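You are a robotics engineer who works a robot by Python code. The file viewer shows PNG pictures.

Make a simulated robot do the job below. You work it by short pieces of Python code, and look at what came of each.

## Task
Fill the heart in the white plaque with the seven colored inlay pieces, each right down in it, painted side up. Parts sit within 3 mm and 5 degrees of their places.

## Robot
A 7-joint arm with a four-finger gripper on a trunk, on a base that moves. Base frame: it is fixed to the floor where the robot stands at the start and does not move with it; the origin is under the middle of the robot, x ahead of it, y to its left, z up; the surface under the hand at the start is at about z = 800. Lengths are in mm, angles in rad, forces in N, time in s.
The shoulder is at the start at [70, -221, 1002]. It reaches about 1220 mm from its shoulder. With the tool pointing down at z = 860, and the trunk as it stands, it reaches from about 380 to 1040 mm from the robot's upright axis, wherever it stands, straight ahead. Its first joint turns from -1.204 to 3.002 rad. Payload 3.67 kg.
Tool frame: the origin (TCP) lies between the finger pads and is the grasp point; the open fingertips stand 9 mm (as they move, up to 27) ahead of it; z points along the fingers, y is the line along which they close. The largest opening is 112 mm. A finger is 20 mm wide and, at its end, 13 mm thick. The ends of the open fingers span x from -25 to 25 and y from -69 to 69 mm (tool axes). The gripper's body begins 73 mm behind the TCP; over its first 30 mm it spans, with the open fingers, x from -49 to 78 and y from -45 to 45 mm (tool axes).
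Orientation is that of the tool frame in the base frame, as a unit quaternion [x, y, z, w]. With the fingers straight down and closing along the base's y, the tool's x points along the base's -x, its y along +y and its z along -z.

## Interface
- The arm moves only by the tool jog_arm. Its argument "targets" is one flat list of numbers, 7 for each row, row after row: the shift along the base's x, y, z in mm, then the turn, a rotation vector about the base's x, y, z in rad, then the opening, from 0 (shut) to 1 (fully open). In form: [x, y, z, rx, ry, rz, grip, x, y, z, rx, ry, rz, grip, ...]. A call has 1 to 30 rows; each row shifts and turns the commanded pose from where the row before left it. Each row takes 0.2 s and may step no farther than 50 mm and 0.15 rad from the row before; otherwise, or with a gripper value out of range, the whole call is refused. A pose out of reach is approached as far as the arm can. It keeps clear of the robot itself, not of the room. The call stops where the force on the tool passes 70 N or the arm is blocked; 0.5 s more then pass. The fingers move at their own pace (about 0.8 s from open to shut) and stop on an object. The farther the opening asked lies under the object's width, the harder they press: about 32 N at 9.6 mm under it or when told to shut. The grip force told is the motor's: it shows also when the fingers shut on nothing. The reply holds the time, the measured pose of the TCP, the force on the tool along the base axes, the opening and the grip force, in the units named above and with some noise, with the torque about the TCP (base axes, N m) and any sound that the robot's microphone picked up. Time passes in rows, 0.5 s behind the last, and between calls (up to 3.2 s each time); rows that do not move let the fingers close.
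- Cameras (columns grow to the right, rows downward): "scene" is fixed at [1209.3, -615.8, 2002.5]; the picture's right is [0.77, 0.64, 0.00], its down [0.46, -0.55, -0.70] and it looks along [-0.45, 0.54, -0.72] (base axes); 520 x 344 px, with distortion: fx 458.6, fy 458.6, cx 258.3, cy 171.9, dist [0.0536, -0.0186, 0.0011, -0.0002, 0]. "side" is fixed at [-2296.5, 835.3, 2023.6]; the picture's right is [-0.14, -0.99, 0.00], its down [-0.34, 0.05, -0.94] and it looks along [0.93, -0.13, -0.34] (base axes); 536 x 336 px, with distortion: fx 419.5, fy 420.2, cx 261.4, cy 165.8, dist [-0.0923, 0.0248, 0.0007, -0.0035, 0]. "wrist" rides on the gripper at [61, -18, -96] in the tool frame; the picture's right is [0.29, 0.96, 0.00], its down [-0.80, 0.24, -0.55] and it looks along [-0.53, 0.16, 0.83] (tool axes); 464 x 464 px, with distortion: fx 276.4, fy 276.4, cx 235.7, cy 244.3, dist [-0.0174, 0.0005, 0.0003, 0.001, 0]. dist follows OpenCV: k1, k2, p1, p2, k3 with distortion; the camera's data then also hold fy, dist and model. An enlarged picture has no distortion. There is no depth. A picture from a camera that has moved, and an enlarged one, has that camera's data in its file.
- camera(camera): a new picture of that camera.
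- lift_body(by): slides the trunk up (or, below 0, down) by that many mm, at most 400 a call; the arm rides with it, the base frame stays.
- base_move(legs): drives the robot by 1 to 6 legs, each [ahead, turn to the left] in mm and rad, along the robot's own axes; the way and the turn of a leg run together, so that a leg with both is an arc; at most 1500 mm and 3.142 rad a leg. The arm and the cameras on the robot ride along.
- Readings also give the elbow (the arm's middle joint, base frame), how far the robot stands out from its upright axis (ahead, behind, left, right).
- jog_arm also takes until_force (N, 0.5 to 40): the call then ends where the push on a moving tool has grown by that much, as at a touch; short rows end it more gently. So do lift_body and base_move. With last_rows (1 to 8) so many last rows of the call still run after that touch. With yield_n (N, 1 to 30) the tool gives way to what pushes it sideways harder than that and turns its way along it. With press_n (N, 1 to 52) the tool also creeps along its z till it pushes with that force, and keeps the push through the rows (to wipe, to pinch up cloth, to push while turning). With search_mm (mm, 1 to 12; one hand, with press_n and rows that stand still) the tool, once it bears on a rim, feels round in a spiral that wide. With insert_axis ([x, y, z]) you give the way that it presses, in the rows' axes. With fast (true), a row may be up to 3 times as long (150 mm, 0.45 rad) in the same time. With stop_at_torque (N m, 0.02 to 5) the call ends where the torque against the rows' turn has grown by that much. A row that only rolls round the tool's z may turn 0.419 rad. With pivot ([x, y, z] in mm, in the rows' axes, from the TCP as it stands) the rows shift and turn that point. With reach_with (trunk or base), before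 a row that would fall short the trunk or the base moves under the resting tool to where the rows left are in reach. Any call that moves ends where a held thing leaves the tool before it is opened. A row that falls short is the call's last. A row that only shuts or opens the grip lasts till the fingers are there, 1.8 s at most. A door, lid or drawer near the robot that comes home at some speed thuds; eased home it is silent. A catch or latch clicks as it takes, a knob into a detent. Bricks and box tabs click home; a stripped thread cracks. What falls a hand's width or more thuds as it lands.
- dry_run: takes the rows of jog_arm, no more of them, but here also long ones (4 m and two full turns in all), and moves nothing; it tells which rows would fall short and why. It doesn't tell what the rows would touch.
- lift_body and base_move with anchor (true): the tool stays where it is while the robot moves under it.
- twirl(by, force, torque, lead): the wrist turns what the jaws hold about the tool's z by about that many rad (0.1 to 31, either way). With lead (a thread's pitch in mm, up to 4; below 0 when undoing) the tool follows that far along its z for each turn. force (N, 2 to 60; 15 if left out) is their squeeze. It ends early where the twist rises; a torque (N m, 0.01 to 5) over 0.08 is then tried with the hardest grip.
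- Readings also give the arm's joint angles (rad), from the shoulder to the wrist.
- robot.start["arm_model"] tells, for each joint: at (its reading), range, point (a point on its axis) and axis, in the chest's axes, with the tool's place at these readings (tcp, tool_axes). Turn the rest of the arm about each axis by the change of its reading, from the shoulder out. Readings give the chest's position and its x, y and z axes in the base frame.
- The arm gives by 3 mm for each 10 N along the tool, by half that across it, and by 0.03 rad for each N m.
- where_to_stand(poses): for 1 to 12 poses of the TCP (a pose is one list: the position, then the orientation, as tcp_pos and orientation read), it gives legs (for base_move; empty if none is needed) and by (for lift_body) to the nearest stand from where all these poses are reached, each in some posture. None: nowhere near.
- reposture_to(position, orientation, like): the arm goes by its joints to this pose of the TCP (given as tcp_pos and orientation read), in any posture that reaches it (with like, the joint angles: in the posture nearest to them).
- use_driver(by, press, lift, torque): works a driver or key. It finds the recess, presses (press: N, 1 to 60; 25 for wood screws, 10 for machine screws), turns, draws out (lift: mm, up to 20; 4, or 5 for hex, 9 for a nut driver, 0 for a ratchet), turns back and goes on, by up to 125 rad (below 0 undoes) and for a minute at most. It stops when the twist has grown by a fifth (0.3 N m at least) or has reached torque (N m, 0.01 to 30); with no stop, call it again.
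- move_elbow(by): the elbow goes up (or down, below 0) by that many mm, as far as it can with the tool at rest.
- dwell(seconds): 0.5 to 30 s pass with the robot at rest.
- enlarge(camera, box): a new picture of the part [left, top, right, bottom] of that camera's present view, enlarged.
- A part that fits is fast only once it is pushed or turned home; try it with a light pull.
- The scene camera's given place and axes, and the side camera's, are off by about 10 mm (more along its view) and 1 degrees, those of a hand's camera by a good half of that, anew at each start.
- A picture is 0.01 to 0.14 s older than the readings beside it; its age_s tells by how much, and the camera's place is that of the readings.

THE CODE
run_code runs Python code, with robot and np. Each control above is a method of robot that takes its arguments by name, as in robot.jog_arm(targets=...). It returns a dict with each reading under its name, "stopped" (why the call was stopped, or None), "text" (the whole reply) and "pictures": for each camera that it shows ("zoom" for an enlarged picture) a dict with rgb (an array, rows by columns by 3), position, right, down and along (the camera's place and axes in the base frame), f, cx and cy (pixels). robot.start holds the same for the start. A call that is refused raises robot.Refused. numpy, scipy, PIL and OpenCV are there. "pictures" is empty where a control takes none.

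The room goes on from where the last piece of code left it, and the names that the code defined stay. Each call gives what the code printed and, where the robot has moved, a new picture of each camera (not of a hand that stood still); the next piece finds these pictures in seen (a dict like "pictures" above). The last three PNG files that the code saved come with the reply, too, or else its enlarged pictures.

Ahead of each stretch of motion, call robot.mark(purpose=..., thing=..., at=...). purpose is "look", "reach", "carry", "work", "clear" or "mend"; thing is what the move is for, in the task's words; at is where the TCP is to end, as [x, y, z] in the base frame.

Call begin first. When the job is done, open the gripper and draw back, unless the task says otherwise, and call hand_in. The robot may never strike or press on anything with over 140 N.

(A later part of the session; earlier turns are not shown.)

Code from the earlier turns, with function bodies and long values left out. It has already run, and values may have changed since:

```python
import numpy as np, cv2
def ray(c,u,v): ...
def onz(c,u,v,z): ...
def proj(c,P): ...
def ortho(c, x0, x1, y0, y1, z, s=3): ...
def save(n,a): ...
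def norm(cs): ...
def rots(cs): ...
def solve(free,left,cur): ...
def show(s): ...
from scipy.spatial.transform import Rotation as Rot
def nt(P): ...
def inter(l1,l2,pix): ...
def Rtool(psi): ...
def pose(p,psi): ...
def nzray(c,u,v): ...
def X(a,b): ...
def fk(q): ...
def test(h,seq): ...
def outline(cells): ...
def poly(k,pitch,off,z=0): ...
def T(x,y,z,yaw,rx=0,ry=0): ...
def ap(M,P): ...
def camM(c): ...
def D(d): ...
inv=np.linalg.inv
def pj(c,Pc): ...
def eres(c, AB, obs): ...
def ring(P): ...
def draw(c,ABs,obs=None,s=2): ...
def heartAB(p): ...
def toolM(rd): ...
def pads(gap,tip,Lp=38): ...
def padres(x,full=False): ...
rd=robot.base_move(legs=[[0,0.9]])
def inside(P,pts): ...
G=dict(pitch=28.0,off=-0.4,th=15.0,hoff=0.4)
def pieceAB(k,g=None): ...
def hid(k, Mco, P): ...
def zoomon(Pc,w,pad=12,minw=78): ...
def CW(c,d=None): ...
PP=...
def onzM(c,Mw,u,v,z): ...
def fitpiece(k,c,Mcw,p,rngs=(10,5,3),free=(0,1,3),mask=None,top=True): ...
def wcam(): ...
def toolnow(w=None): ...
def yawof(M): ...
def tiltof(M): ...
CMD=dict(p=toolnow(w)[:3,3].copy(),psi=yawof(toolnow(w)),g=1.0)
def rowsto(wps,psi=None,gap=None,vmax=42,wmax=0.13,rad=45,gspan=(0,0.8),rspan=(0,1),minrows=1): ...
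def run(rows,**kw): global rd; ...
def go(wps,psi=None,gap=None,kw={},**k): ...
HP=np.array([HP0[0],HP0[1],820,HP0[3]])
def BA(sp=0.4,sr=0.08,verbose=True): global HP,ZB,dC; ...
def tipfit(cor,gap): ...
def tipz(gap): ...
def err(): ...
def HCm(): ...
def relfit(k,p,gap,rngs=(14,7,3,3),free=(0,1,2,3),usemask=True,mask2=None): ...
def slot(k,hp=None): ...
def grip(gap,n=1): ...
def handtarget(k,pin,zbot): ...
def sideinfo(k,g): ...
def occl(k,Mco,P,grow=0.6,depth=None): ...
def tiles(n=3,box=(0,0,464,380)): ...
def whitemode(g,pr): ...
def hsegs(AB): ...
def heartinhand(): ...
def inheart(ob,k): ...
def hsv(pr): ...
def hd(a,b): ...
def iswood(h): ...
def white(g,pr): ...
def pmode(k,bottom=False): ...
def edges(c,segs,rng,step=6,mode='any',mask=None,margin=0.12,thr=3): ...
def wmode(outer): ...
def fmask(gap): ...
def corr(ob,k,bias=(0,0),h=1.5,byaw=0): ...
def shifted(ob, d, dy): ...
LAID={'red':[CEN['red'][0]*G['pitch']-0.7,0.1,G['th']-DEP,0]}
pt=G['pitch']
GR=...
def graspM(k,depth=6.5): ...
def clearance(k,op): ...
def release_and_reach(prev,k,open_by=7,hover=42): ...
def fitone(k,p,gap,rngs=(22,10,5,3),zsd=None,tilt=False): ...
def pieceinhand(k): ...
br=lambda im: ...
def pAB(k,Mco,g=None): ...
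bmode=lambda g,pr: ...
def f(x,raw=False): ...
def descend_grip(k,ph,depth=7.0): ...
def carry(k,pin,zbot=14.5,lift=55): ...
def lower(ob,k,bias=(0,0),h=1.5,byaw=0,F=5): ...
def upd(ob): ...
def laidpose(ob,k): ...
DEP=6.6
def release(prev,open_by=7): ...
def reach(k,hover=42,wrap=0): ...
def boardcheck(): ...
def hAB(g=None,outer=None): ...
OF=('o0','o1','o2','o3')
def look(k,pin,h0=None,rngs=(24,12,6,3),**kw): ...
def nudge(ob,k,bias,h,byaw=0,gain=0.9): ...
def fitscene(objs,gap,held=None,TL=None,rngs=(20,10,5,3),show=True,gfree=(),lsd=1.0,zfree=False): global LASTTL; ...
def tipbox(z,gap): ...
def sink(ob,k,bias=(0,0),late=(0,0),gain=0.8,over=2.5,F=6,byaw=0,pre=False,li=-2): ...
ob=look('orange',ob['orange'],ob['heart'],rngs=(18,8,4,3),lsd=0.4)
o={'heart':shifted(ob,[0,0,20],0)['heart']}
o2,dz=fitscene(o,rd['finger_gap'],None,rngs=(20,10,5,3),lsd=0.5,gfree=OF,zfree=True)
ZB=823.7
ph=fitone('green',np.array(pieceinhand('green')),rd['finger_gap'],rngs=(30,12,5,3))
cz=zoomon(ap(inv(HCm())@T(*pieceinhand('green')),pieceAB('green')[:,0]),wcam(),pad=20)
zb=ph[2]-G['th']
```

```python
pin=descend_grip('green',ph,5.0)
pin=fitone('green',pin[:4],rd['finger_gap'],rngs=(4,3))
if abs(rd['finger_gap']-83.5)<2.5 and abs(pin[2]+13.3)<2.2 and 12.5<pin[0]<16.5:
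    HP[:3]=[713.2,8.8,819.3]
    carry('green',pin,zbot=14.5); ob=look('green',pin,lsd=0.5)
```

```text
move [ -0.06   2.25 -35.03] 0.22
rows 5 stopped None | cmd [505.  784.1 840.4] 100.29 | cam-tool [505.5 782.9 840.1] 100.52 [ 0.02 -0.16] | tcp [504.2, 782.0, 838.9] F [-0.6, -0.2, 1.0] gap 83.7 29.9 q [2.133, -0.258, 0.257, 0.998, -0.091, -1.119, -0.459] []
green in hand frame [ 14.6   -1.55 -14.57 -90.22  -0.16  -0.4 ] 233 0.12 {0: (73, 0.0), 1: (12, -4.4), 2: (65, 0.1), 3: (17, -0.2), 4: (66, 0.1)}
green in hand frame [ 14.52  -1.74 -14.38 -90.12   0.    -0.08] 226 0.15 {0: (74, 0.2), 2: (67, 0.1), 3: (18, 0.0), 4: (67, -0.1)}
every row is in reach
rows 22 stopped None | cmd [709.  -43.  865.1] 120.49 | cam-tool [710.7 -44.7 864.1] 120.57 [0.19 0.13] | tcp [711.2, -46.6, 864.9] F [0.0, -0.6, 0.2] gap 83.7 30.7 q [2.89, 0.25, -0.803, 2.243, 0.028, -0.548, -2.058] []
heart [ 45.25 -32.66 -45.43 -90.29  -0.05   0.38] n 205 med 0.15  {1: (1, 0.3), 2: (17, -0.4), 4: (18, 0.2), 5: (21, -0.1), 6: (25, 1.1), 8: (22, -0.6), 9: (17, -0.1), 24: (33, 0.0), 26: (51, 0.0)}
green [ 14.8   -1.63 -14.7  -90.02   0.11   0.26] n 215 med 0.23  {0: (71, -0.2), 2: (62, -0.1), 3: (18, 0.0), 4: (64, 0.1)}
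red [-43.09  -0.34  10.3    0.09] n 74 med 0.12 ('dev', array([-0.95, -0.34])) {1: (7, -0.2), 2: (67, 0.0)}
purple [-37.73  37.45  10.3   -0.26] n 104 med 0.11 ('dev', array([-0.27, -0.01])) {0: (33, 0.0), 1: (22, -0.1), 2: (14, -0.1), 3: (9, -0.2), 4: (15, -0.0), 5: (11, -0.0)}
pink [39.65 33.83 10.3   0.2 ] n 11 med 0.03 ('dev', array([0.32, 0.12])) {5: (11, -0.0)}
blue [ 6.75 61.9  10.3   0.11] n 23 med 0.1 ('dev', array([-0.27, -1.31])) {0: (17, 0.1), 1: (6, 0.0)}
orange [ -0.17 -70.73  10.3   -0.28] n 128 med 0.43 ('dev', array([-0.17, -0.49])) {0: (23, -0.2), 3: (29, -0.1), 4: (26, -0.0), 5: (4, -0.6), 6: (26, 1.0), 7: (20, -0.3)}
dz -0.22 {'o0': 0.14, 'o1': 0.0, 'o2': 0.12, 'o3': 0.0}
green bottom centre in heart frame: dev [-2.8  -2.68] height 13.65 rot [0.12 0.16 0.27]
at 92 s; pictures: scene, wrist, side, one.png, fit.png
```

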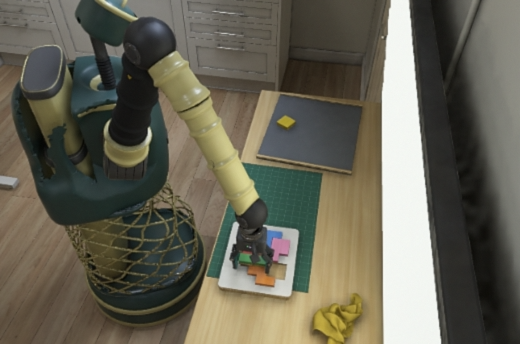

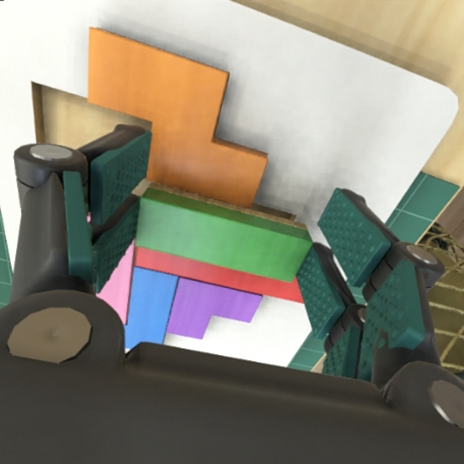

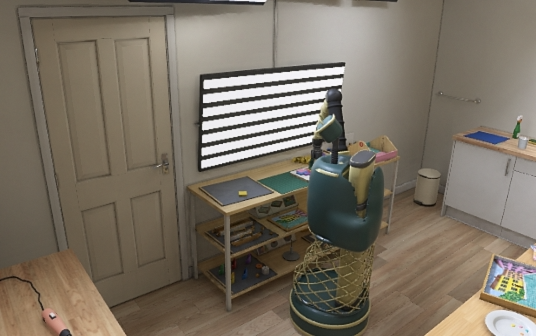

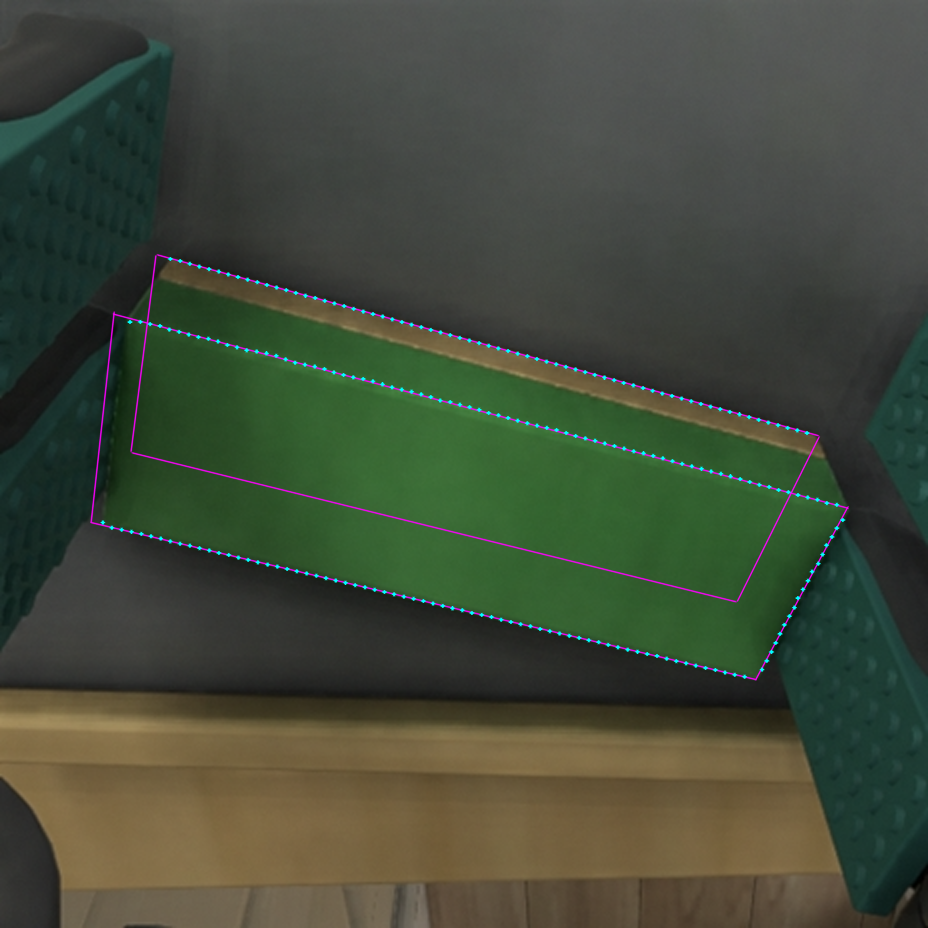

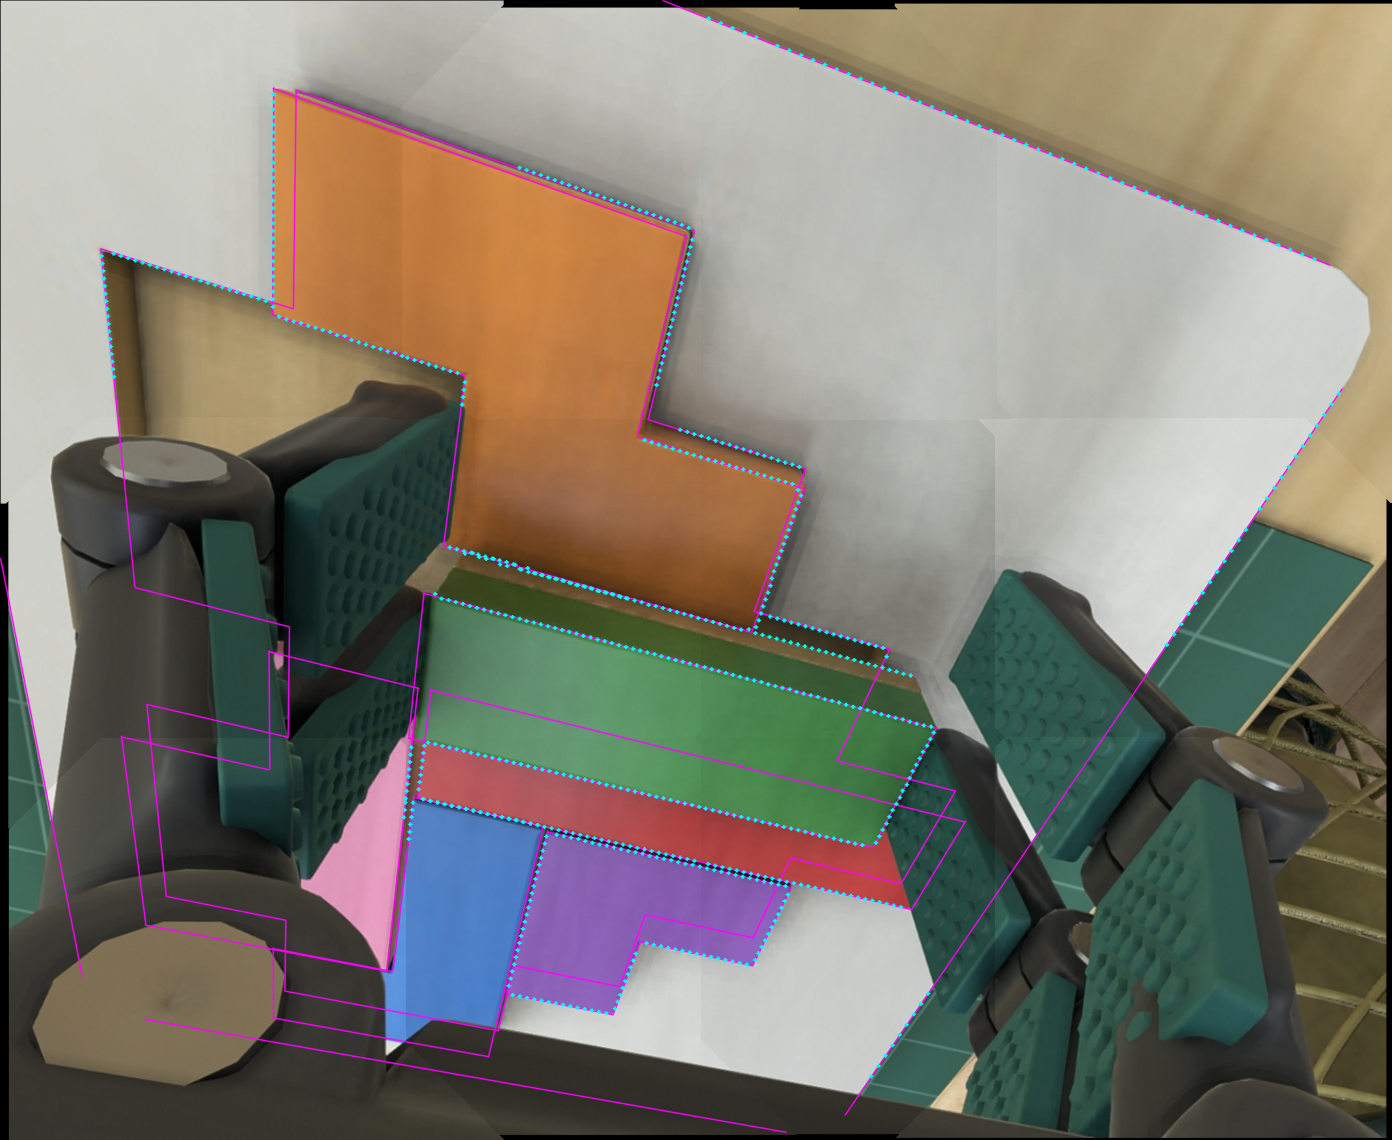

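```python
za=robot.enlarge(camera='wrist',box=[110,175,188,253])['pictures']['zoom']; zb_=robot.enlarge(camera='wrist',box=[255,208,333,286])['pictures']['zoom']
Mi=inv(HCm()); pg=np.array([15.5,-1.0,-15.8,-90.1,0,0])
save('zz.png',np.vstack([np.hstack([draw(dict(c,rgb=br(c['rgb'])),m(c)) for c in(za,zb_)]) for m in (lambda c:[],lambda c:[pAB('green',Mi@T(*pg))[0]])]))
```

```text
at 92 s; pictures: zz.png
```

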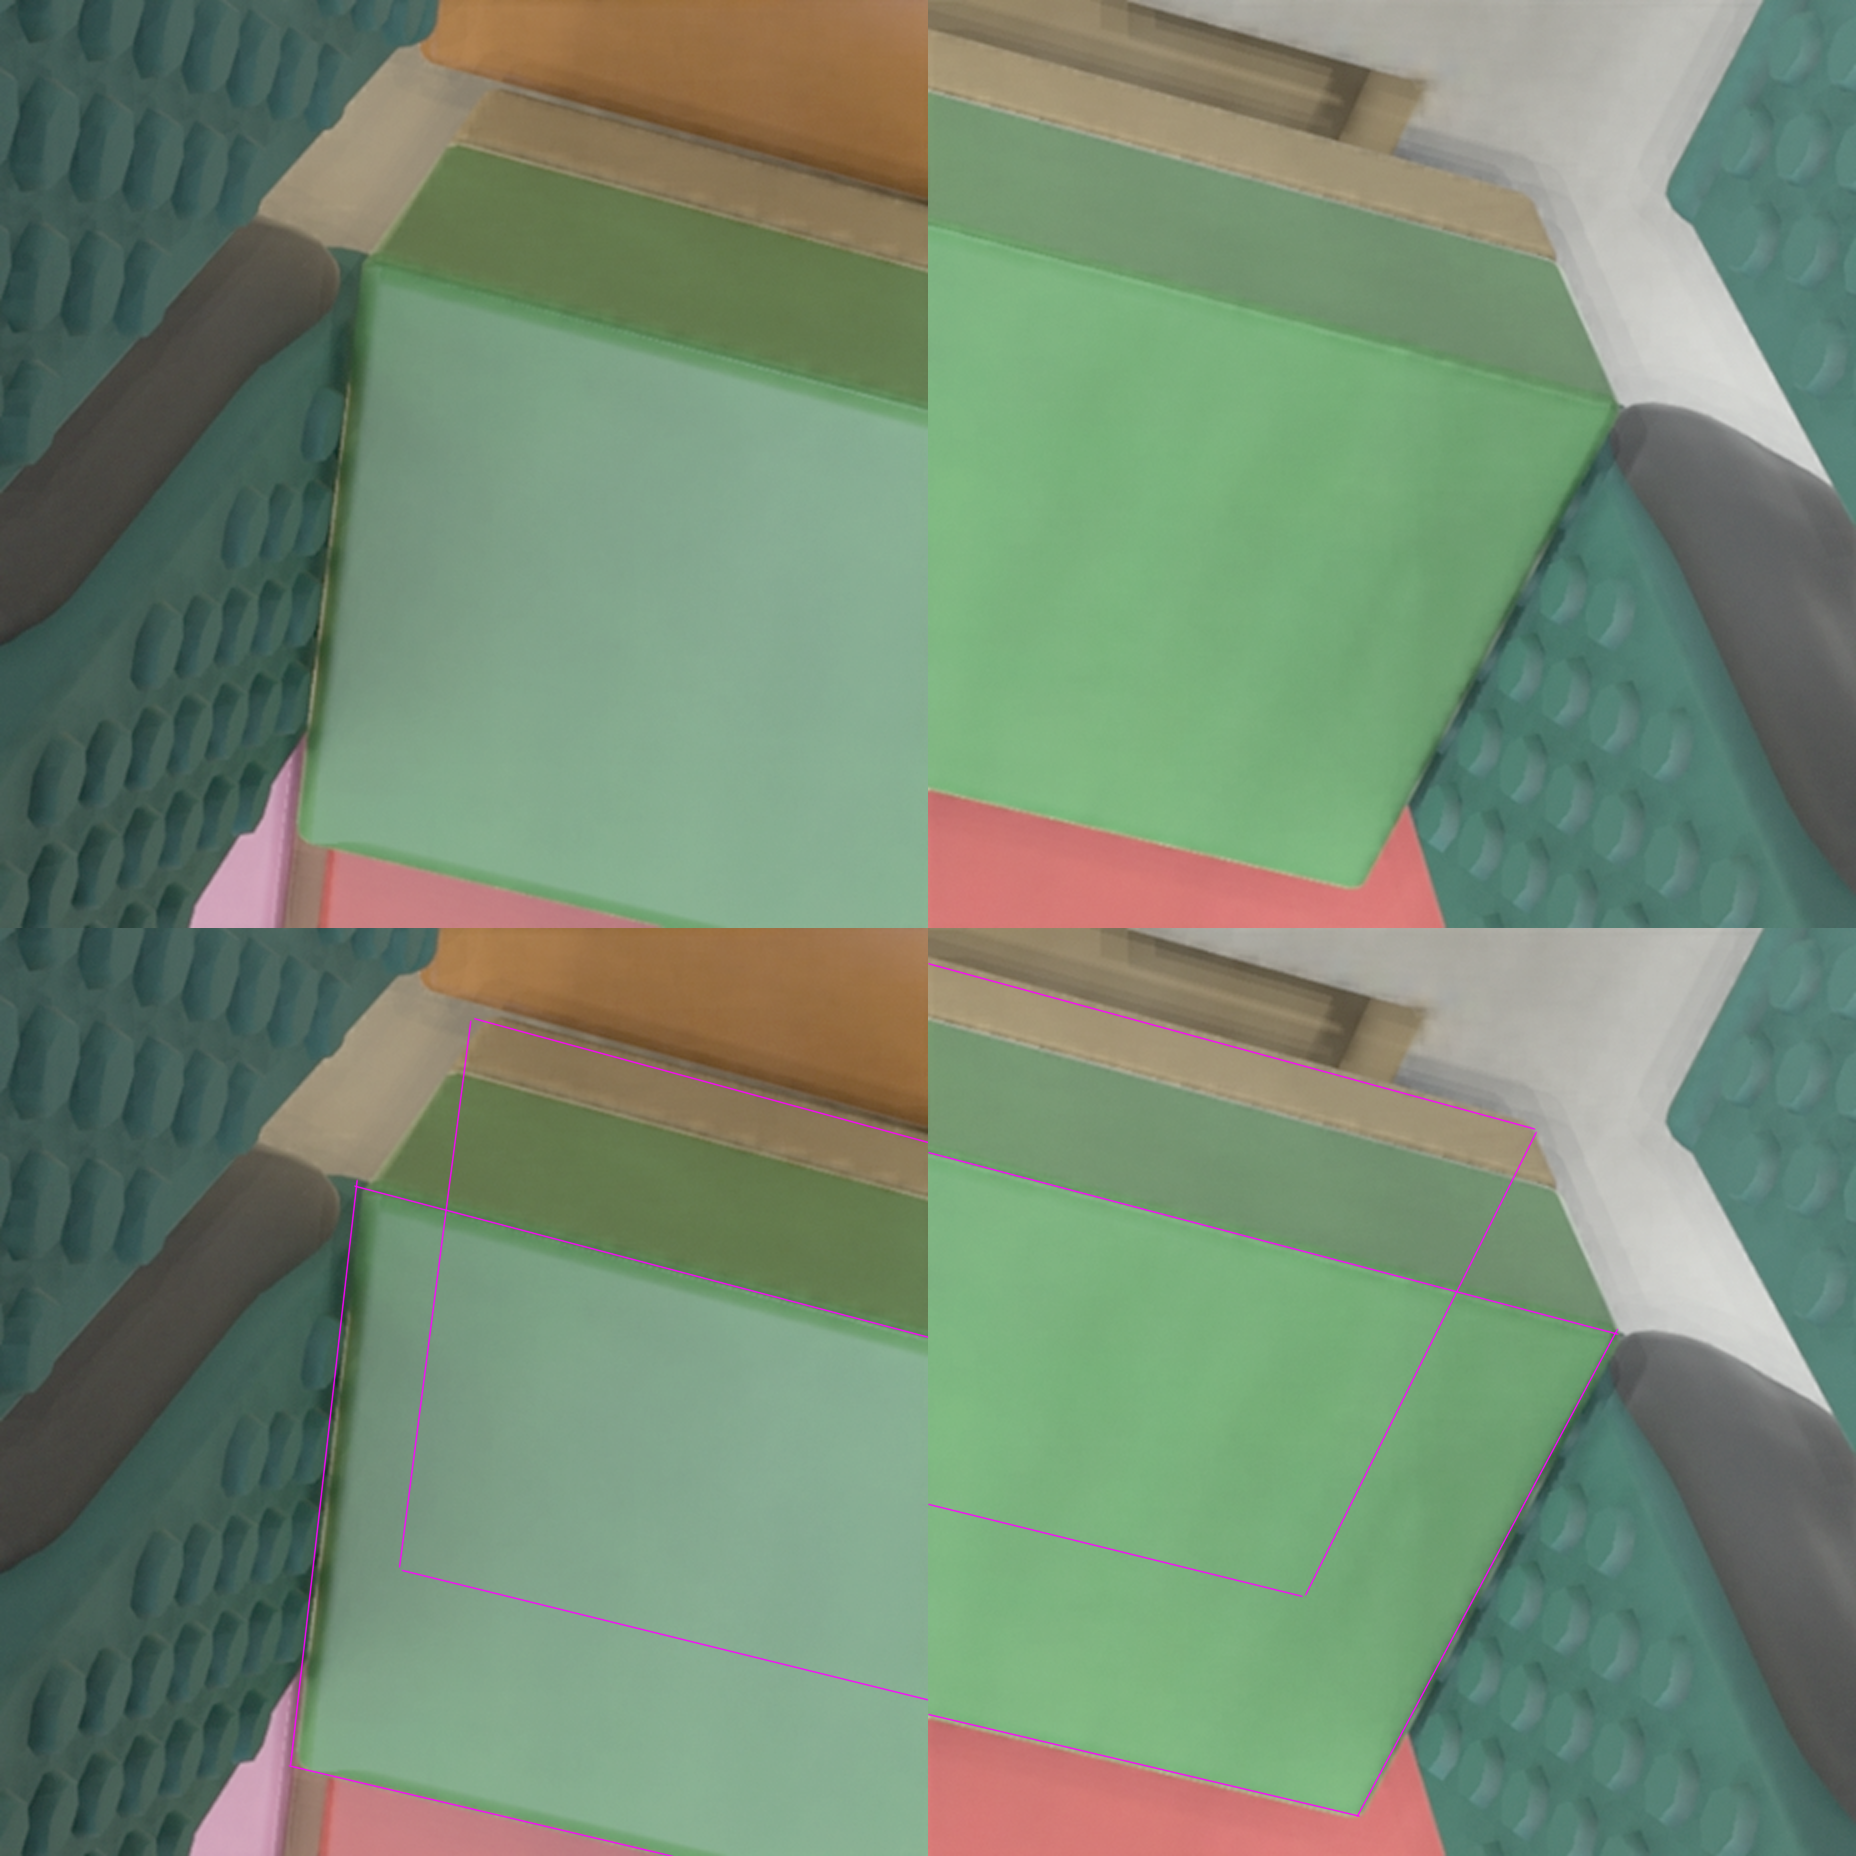

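```python
pg=np.array([15.5,-0.8,-16.0,-90.07,0,0.1])
def lookg(h0,rngs=(16,8,4,3)):
    ob=look('green',pg,h0,rngs=rngs,lsd=0.5); ob['green']=pg.copy(); inheart(ob,'green'); return ob
ob['green']=pg.copy()
robot.mark(purpose='carry',thing='green inlay piece',at=[712,-42,846])
ob=nudge(ob,'green',(0.5,-0.45),12.2,byaw=-0.05,gain=1.0)
ob=lookg(ob['heart'])
```

```text
green bottom centre in heart frame: dev [-3.6  -1.93] height 12.36 rot [0.28 0.06 0.22]
move [ 2.72  3.32 -0.16] -0.27
rows 2 stopped None | cmd [711.8 -39.7 864.9] 120.21 | cam-tool [713.3 -41.6 865.8] 120.6 [0.29 0.11] | tcp [713.3, -42.2, 865.2] F [-0.3, -0.4, 0.0] gap 83.7 30.3 q [2.885, 0.251, -0.794, 2.234, 0.03, -0.552, -2.053] []
heart [ 43.38 -27.85 -45.63 -90.33  -0.17   0.43] n 168 med 0.09  {1: (3, -0.1), 2: (16, -0.2), 4: (2, 0.8), 5: (21, 0.0), 8: (22, 0.0), 9: (19, 0.0), 24: (34, -0.1), 26: (51, -0.0)}
green [ 15.17  -0.82 -15.37 -90.07  -0.03   0.17] n 232 med 0.44  {0: (70, -0.1), 1: (18, -0.4), 2: (63, 0.5), 3: (17, -2.5), 4: (64, 0.7)}
red [-43.03  -0.44  10.3   -0.01] n 70 med 0.13 ('dev', array([-0.89, -0.44])) {1: (6, -0.2), 2: (64, 0.0)}
purple [-37.65  37.36  10.3   -0.3 ] n 81 med 0.11 ('dev', array([-0.19, -0.1 ])) {0: (33, 0.1), 2: (14, -0.1), 3: (9, -0.1), 4: (14, 0.1), 5: (11, 0.1)}
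pink [39.72 33.83 10.3   0.19] n 19 med 0.04 ('dev', array([0.39, 0.12])) {5: (19, -0.0)}
blue [ 7.02 61.72 10.3  -0.04] n 60 med 0.31 ('dev', array([-0.01, -1.49])) {0: (17, 0.1), 1: (15, -0.5), 5: (28, -0.3)}
orange [ -0.21 -71.01  10.3   -0.18] n 189 med 0.49 ('dev', array([-0.21, -0.77])) {0: (23, -1.1), 1: (27, 0.8), 3: (29, 0.2), 4: (26, 0.5), 5: (22, 0.2), 6: (42, -0.4), 7: (20, 0.2)}
dz -0.05 {'o0': 0.07, 'o1': 0.0, 'o2': 0.03, 'o3': 0.0}
green bottom centre in heart frame: dev [ 1.27 -0.42] height 13.23 rot [0.26 0.14 0.25]
green bottom centre in heart frame: dev [ 1.24 -0.07] height 12.6 rot [0.33 0.17 0.26]
at 92 s; pictures: scene, wrist, side, fit.png
```

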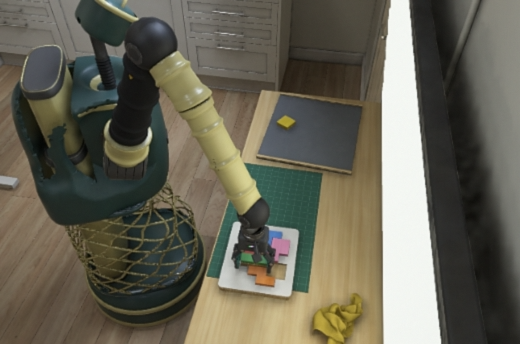

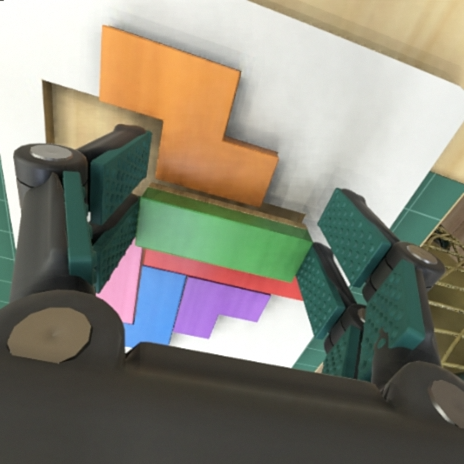

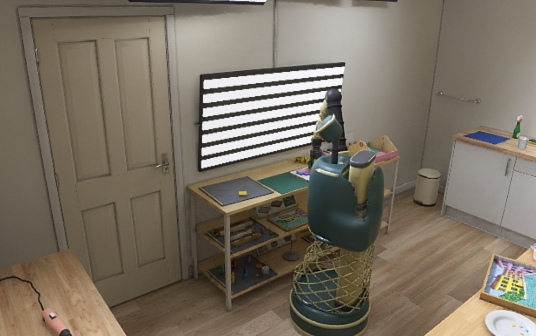

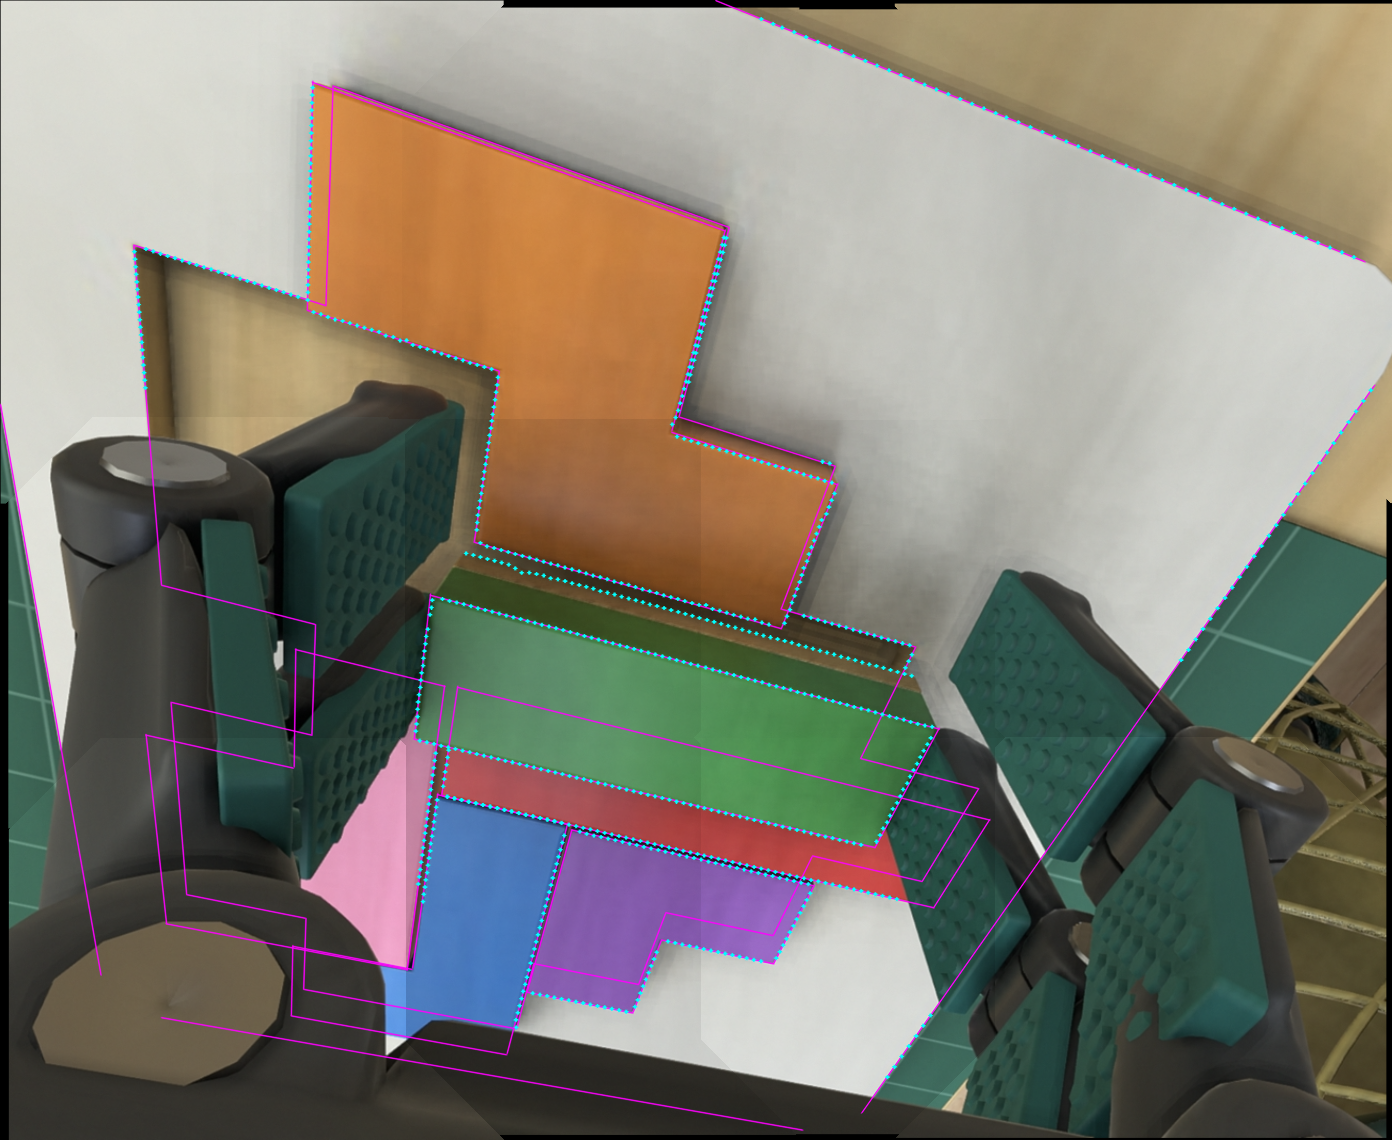

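```python
ob=lower(ob,'green',(0.9,-0.55),2.2,byaw=-0.05,F=3.5)
if rd['stopped']:
    h0=np.array(heartinhand()); ob['heart'][2]=h0[2]
ob=lookg(ob['heart'],rngs=(20,10,5,3))
```

```text
green bottom centre in heart frame: dev [ 1.24 -0.07] height 12.6 rot [0.33 0.17 0.26]
move [ -0.12  -0.63 -10.4 ] -0.31
rows 5 stopped None | cmd [711.6 -40.4 854.5] 119.91 | cam-tool [715.8 -41.8 854.1] 120.28 [0.3 0.1] | tcp [715.1, -44.0, 853.5] F [-0.5, 1.3, -1.0] gap 83.7 30.0 q [2.871, 0.267, -0.791, 2.236, 0.03, -0.531, -2.047] []
heart [ 44.6  -27.05 -34.98 -89.89  -0.23   0.48] n 140 med 0.08  {1: (1, 0.3), 2: (2, -0.2), 5: (23, 0.0), 8: (24, -0.0), 9: (15, -0.0), 24: (23, -0.1), 26: (52, 0.0)}
green [ 15.5   -0.94 -15.85 -90.06   0.01  -0.2 ] n 185 med 0.2  {0: (70, 0.1), 1: (18, -0.4), 2: (63, 0.4), 3: (17, -0.3), 4: (17, 1.1)}
red [-42.95  -0.37  10.3   -0.1 ] n 78 med 0.13 ('dev', array([-0.81, -0.37])) {1: (11, -0.0), 2: (67, 0.0)}
purple [-37.59  37.28  10.3   -0.35] n 70 med 0.09 ('dev', array([-0.13, -0.18])) {0: (34, 0.1), 3: (10, -0.1), 4: (15, 0.0), 5: (11, 0.1)}
pink [39.72 33.83 10.3   0.19] n 16 med 0.04 ('dev', array([0.38, 0.12])) {5: (16, 0.0)}
blue [ 7.09 61.73 10.3  -0.01] n 47 med 0.18 ('dev', array([ 0.06, -1.48])) {0: (18, 0.2), 1: (6, -0.9), 5: (23, -0.2)}
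orange [ -0.24 -71.13  10.3   -0.2 ] n 202 med 0.46 ('dev', array([-0.24, -0.89])) {0: (24, -1.4), 1: (29, 0.6), 3: (31, 0.3), 4: (28, -0.1), 5: (24, -0.3), 6: (45, -0.3), 7: (21, -0.3)}
dz 0.01 {'o0': 0.03, 'o1': -0.0, 'o2': 0.04, 'o3': 0.0}
green bottom centre in heart frame: dev [ 1.93 -0.91] height 2.1 rot [ 0.68  0.25 -0.17]
green bottom centre in heart frame: dev [ 1.79 -1.  ] height 1.95 rot [ 0.38  0.23 -0.18]
at 94 s; pictures: scene, wrist, side, fit.png
```

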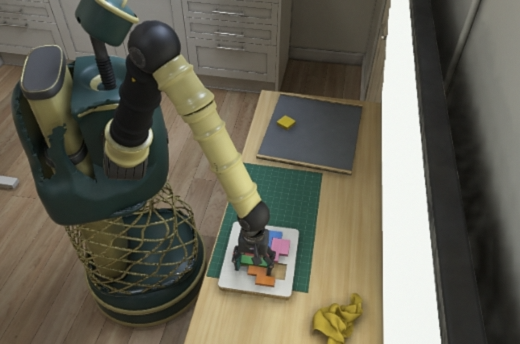

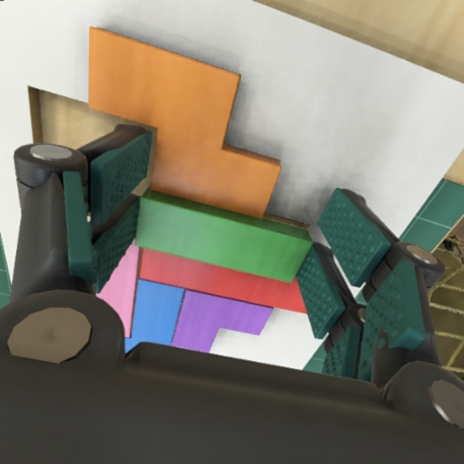

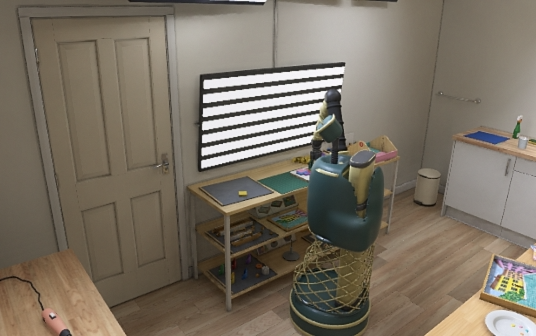

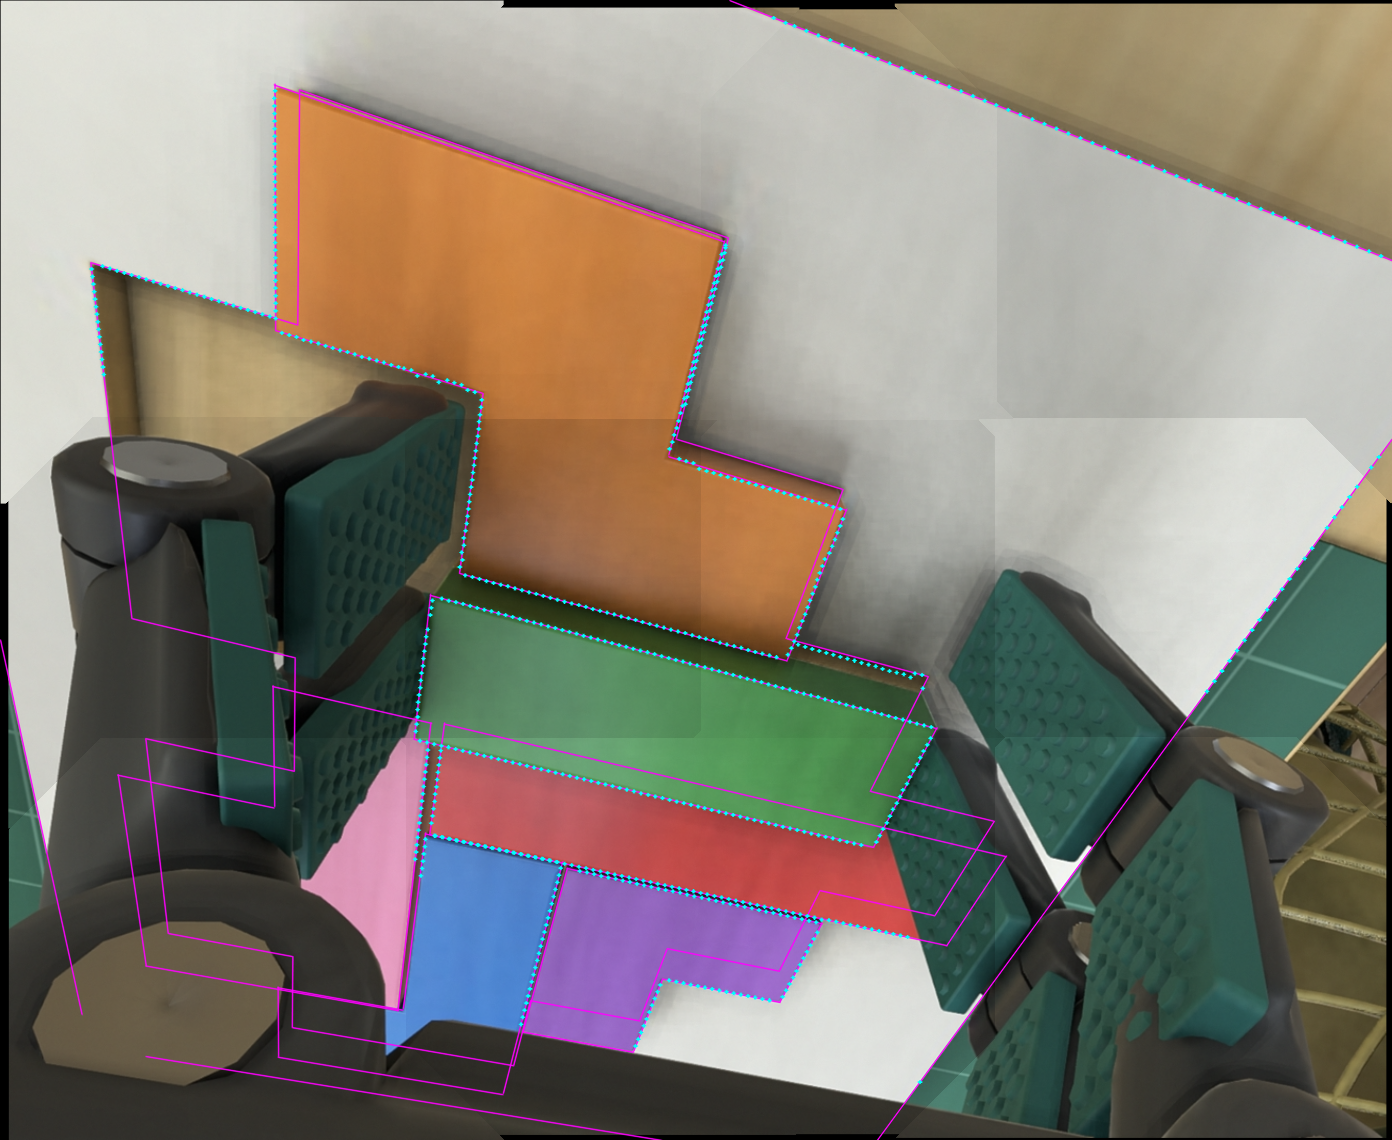

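```python
ob=sink(ob,'green',(0.7,-0.05),late=(-1.2,0),li=-3,gain=1.0,pre=True,F=5)
ob=lookg(ob['heart'],rngs=(20,10,5,3))
```

```text
green bottom centre in heart frame: dev [ 1.79 -1.  ] height 1.95 rot [ 0.38  0.23 -0.18]
rows 6 stopped stopped in row 6: the force on the tool changed by as much as was asked; the commanded pose now lies on the row's line, as far along as the tool got | cmd [711.1 -41.5 848.8] 120.17 | cam-tool [711.1 -41.5 848.8] 120.17 [ 0.32 -0.13] | tcp [711.7, -43.4, 847.6] F [-0.9, 0.3, -0.2] gap 83.7 30.3 q [2.869, 0.271, -0.789, 2.246, 0.028, -0.511, -2.044] []
expected -8.5 went -5.6 [-0.01, 0.03, 0.01]
heart [ 43.37 -28.62 -29.37 -90.14  -0.03   0.3 ] n 120 med 0.08  {1: (1, 0.1), 2: (7, 0.1), 8: (26, 0.0), 9: (19, -0.0), 24: (21, -0.0), 26: (46, -0.0)}
green [ 15.52  -0.93 -15.86 -90.1    0.01  -0.26] n 168 med 0.2  {0: (70, 0.2), 1: (18, -0.1), 2: (63, 0.2), 3: (17, -0.1)}
red [-42.89   0.15  10.3   -0.14] n 86 med 0.1 ('dev', array([-0.75,  0.15])) {0: (1, 0.6), 1: (14, -0.1), 2: (71, 0.1)}
purple [-37.51  37.27  10.3   -0.17] n 70 med 0.17 ('dev', array([-0.05, -0.19])) {0: (36, -0.1), 3: (7, -0.3), 4: (16, -0.6), 5: (11, 0.0)}
pink [39.65 33.83 10.3   0.21] n 12 med 0.06 ('dev', array([0.31, 0.12])) {5: (12, 0.0)}
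blue [ 7.05 62.21 10.3  -0.06] n 40 med 0.09 ('dev', array([ 0.02, -1.  ])) {0: (19, 0.0), 5: (21, -0.1)}
orange [ -0.55 -71.14  10.3   -0.16] n 211 med 0.28 ('dev', array([-0.55, -0.91])) {0: (25, -1.9), 1: (30, 0.3), 3: (33, 0.1), 4: (29, 0.1), 5: (25, 0.1), 6: (47, -0.1), 7: (22, -0.1)}
dz 0.06 {'o0': 0.01, 'o1': -0.0, 'o2': 0.02, 'o3': -0.0}
green bottom centre in heart frame: dev [0.47 0.27] height -3.52 rot [0.56 0.04 0.04]
green bottom centre in heart frame: dev [0.34 0.15] height -3.66 rot [0.2  0.03 0.07]
at 95 s; pictures: scene, wrist, side, fit.png
```

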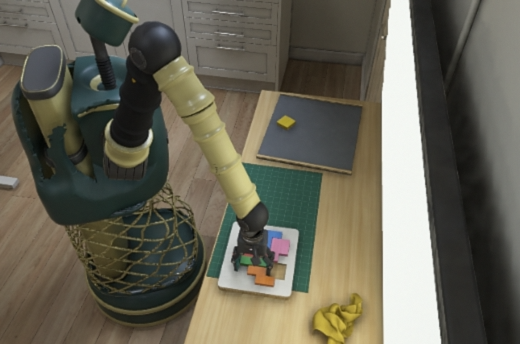

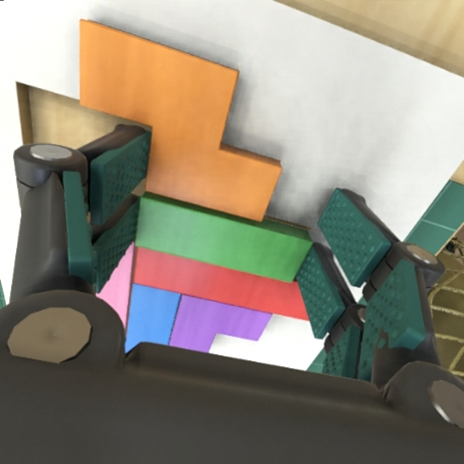

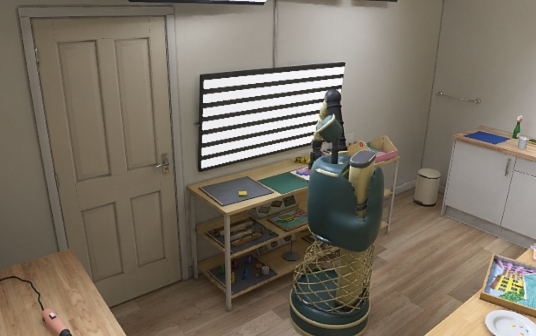

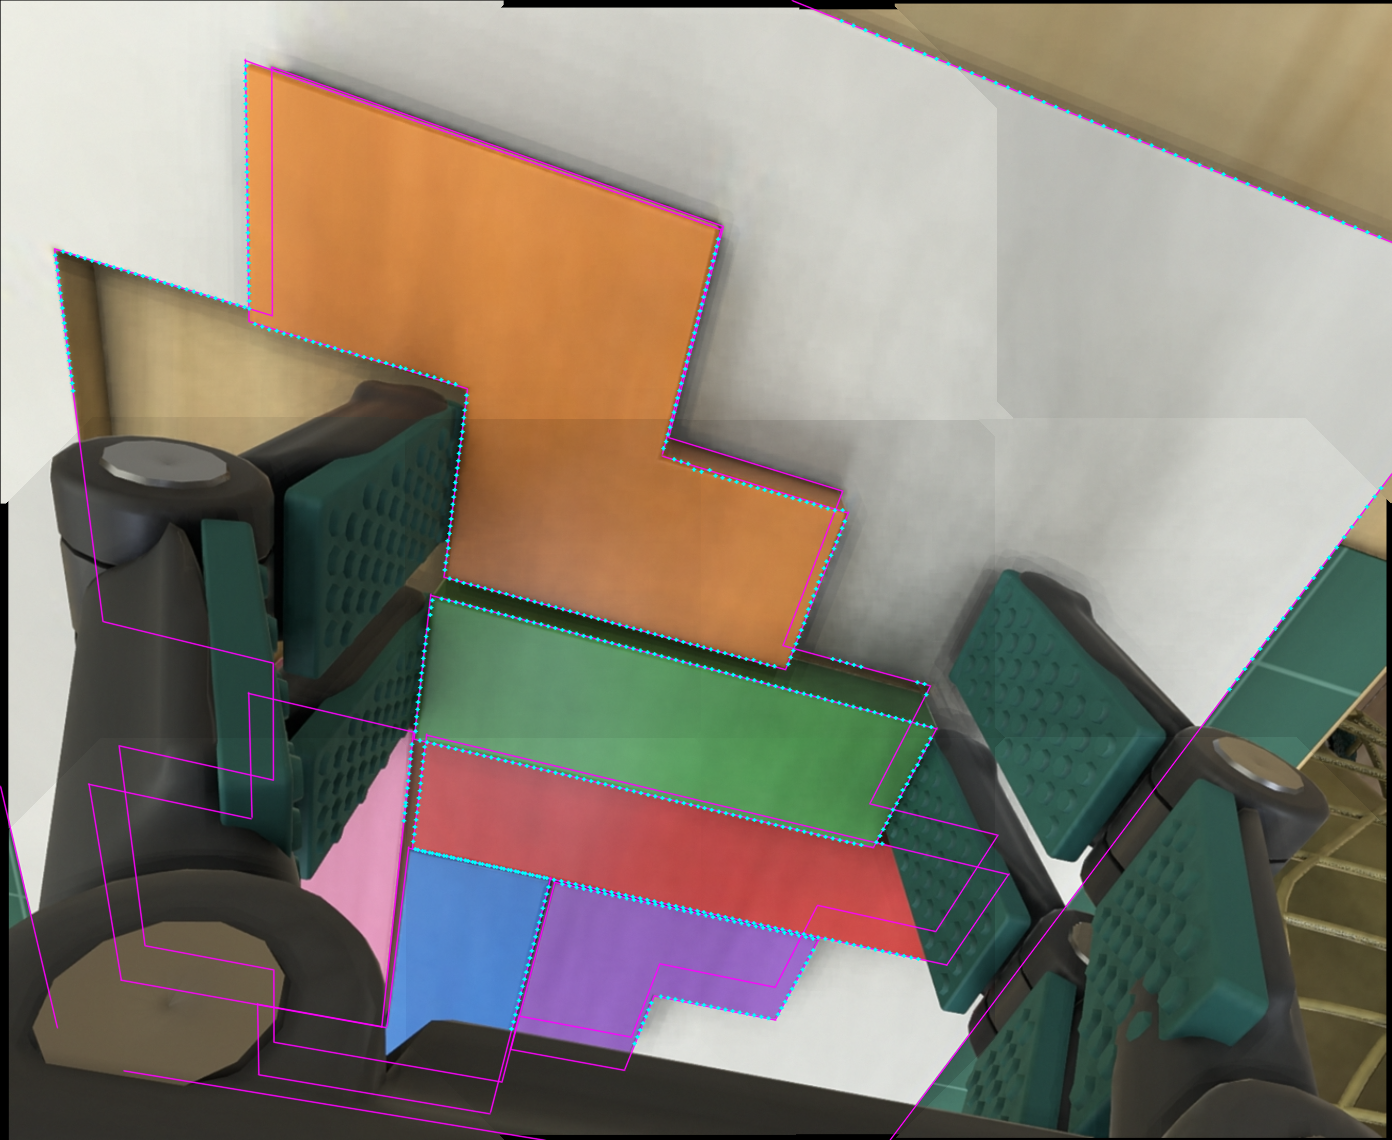

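```python
LAID['green']=laidpose(ob,'green')
for k in('red','purple','orange'): LAID[k]=list(ob[k][:4])
release('green')
o={'heart':shifted(ob,[0,0,20],0)['heart']}; o['heart'][4:]=0; o.update(LAID)
o2,dz=fitscene(o,rd['finger_gap'],None,rngs=(20,10,5,3),lsd=0.5,gfree=OF,zfree=True)
print(PP['yellow'])
for yaw in (87.8,-2.2):
    PP['yellow'][3]=yaw; print(yaw,clearance('yellow',70))
PP['yellow'][3]=87.8
reach('yellow',hover=40)
print(np.round(pieceinhand('yellow'),1)); ph=fitone('yellow',np.array(pieceinhand('yellow')),rd['finger_gap'],rngs=(30,12,5,3)); boardcheck()
```

```text
rows 3 stopped None | cmd [711.1 -41.5 868.8] 120.17 | cam-tool [711.  -41.5 869.6] 120.21 [ 0.37 -0.21] | tcp [712.2, -42.3, 869.1] F [0.5, -0.8, -0.1] gap 90.6 0.0 q [2.897, 0.246, -0.796, 2.239, 0.021, -0.555, -2.039] []
heart [ 42.7  -28.67 -49.92 -90.1   -0.06   0.16] n 150 med 0.12  {4: (17, 0.1), 5: (3, 0.1), 6: (3, 0.9), 8: (22, -0.2), 9: (21, -0.1), 24: (35, 0.0), 25: (1, -0.1), 26: (48, -0.0)}
red [-42.96  -0.28  10.86  -0.33] n 144 med 0.11 ('dev', array([-0.82, -0.28])) {0: (63, 0.1), 1: (14, -0.1), 2: (67, 0.1)}
purple [-37.51  37.34   9.87  -0.5 ] n 48 med 0.17 ('dev', array([-0.05, -0.12])) {2: (13, -0.2), 3: (10, -0.0), 4: (14, 0.2), 5: (11, 0.0)}
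pink [39.87 33.72  9.57  0.15] n 44 med 0.06 ('dev', array([0.54, 0.01])) {0: (6, 0.1), 5: (38, -0.0)}
blue [ 7.12 62.35  9.06 -0.07] n 53 med 0.14 ('dev', array([ 0.09, -0.87])) {1: (23, -0.0), 5: (30, -0.1)}
orange [ -0.5  -70.9   10.34  -0.12] n 184 med 0.29 ('dev', array([-0.5 , -0.66])) {0: (22, -1.5), 1: (26, 0.2), 3: (28, 0.2), 4: (25, 0.5), 5: (22, 0.0), 6: (41, -0.3), 7: (20, 0.1)}
green [-27.73 -28.83  10.47  -0.25] n 151 med 0.38 ('dev', array([ 0.37, -0.73])) {0: (62, 0.4), 1: (17, -0.2), 2: (56, 0.5), 3: (16, -0.3)}
dz -0.02 {'o0': 0.01, 'o1': 0.02, 'o2': 0.07, 'o3': -0.0}
[370.42660429 569.74575676 823.7         87.84303254]
87.8 {}
-2.2 {}
target [371.5 597.8 880.9] 87.8 {}
every row is in reach
rows 18 stopped None | cmd [371.5 597.8 880.9] 87.8 | cam-tool [370.6 598.8 880.4] 87.82 [-0.02 -0.19] | tcp [372.5, 597.1, 879.7] F [-0.3, 0.6, 1.4] gap 71.4 0.0 q [2.573, -0.222, 0.401, 1.733, -0.059, -0.805, -0.136] []
[-29.   -0.7 -56.7  -0. ]
yellow in hand frame [-28.08  -1.15 -55.35   0.04  -0.03  -0.05] 216 0.19 {0: (57, -0.1), 1: (47, 0.3), 2: (54, -0.2), 3: (58, 0.2)}
at 101 s; pictures: scene, wrist, side, fit.png, one.png, board.png
```

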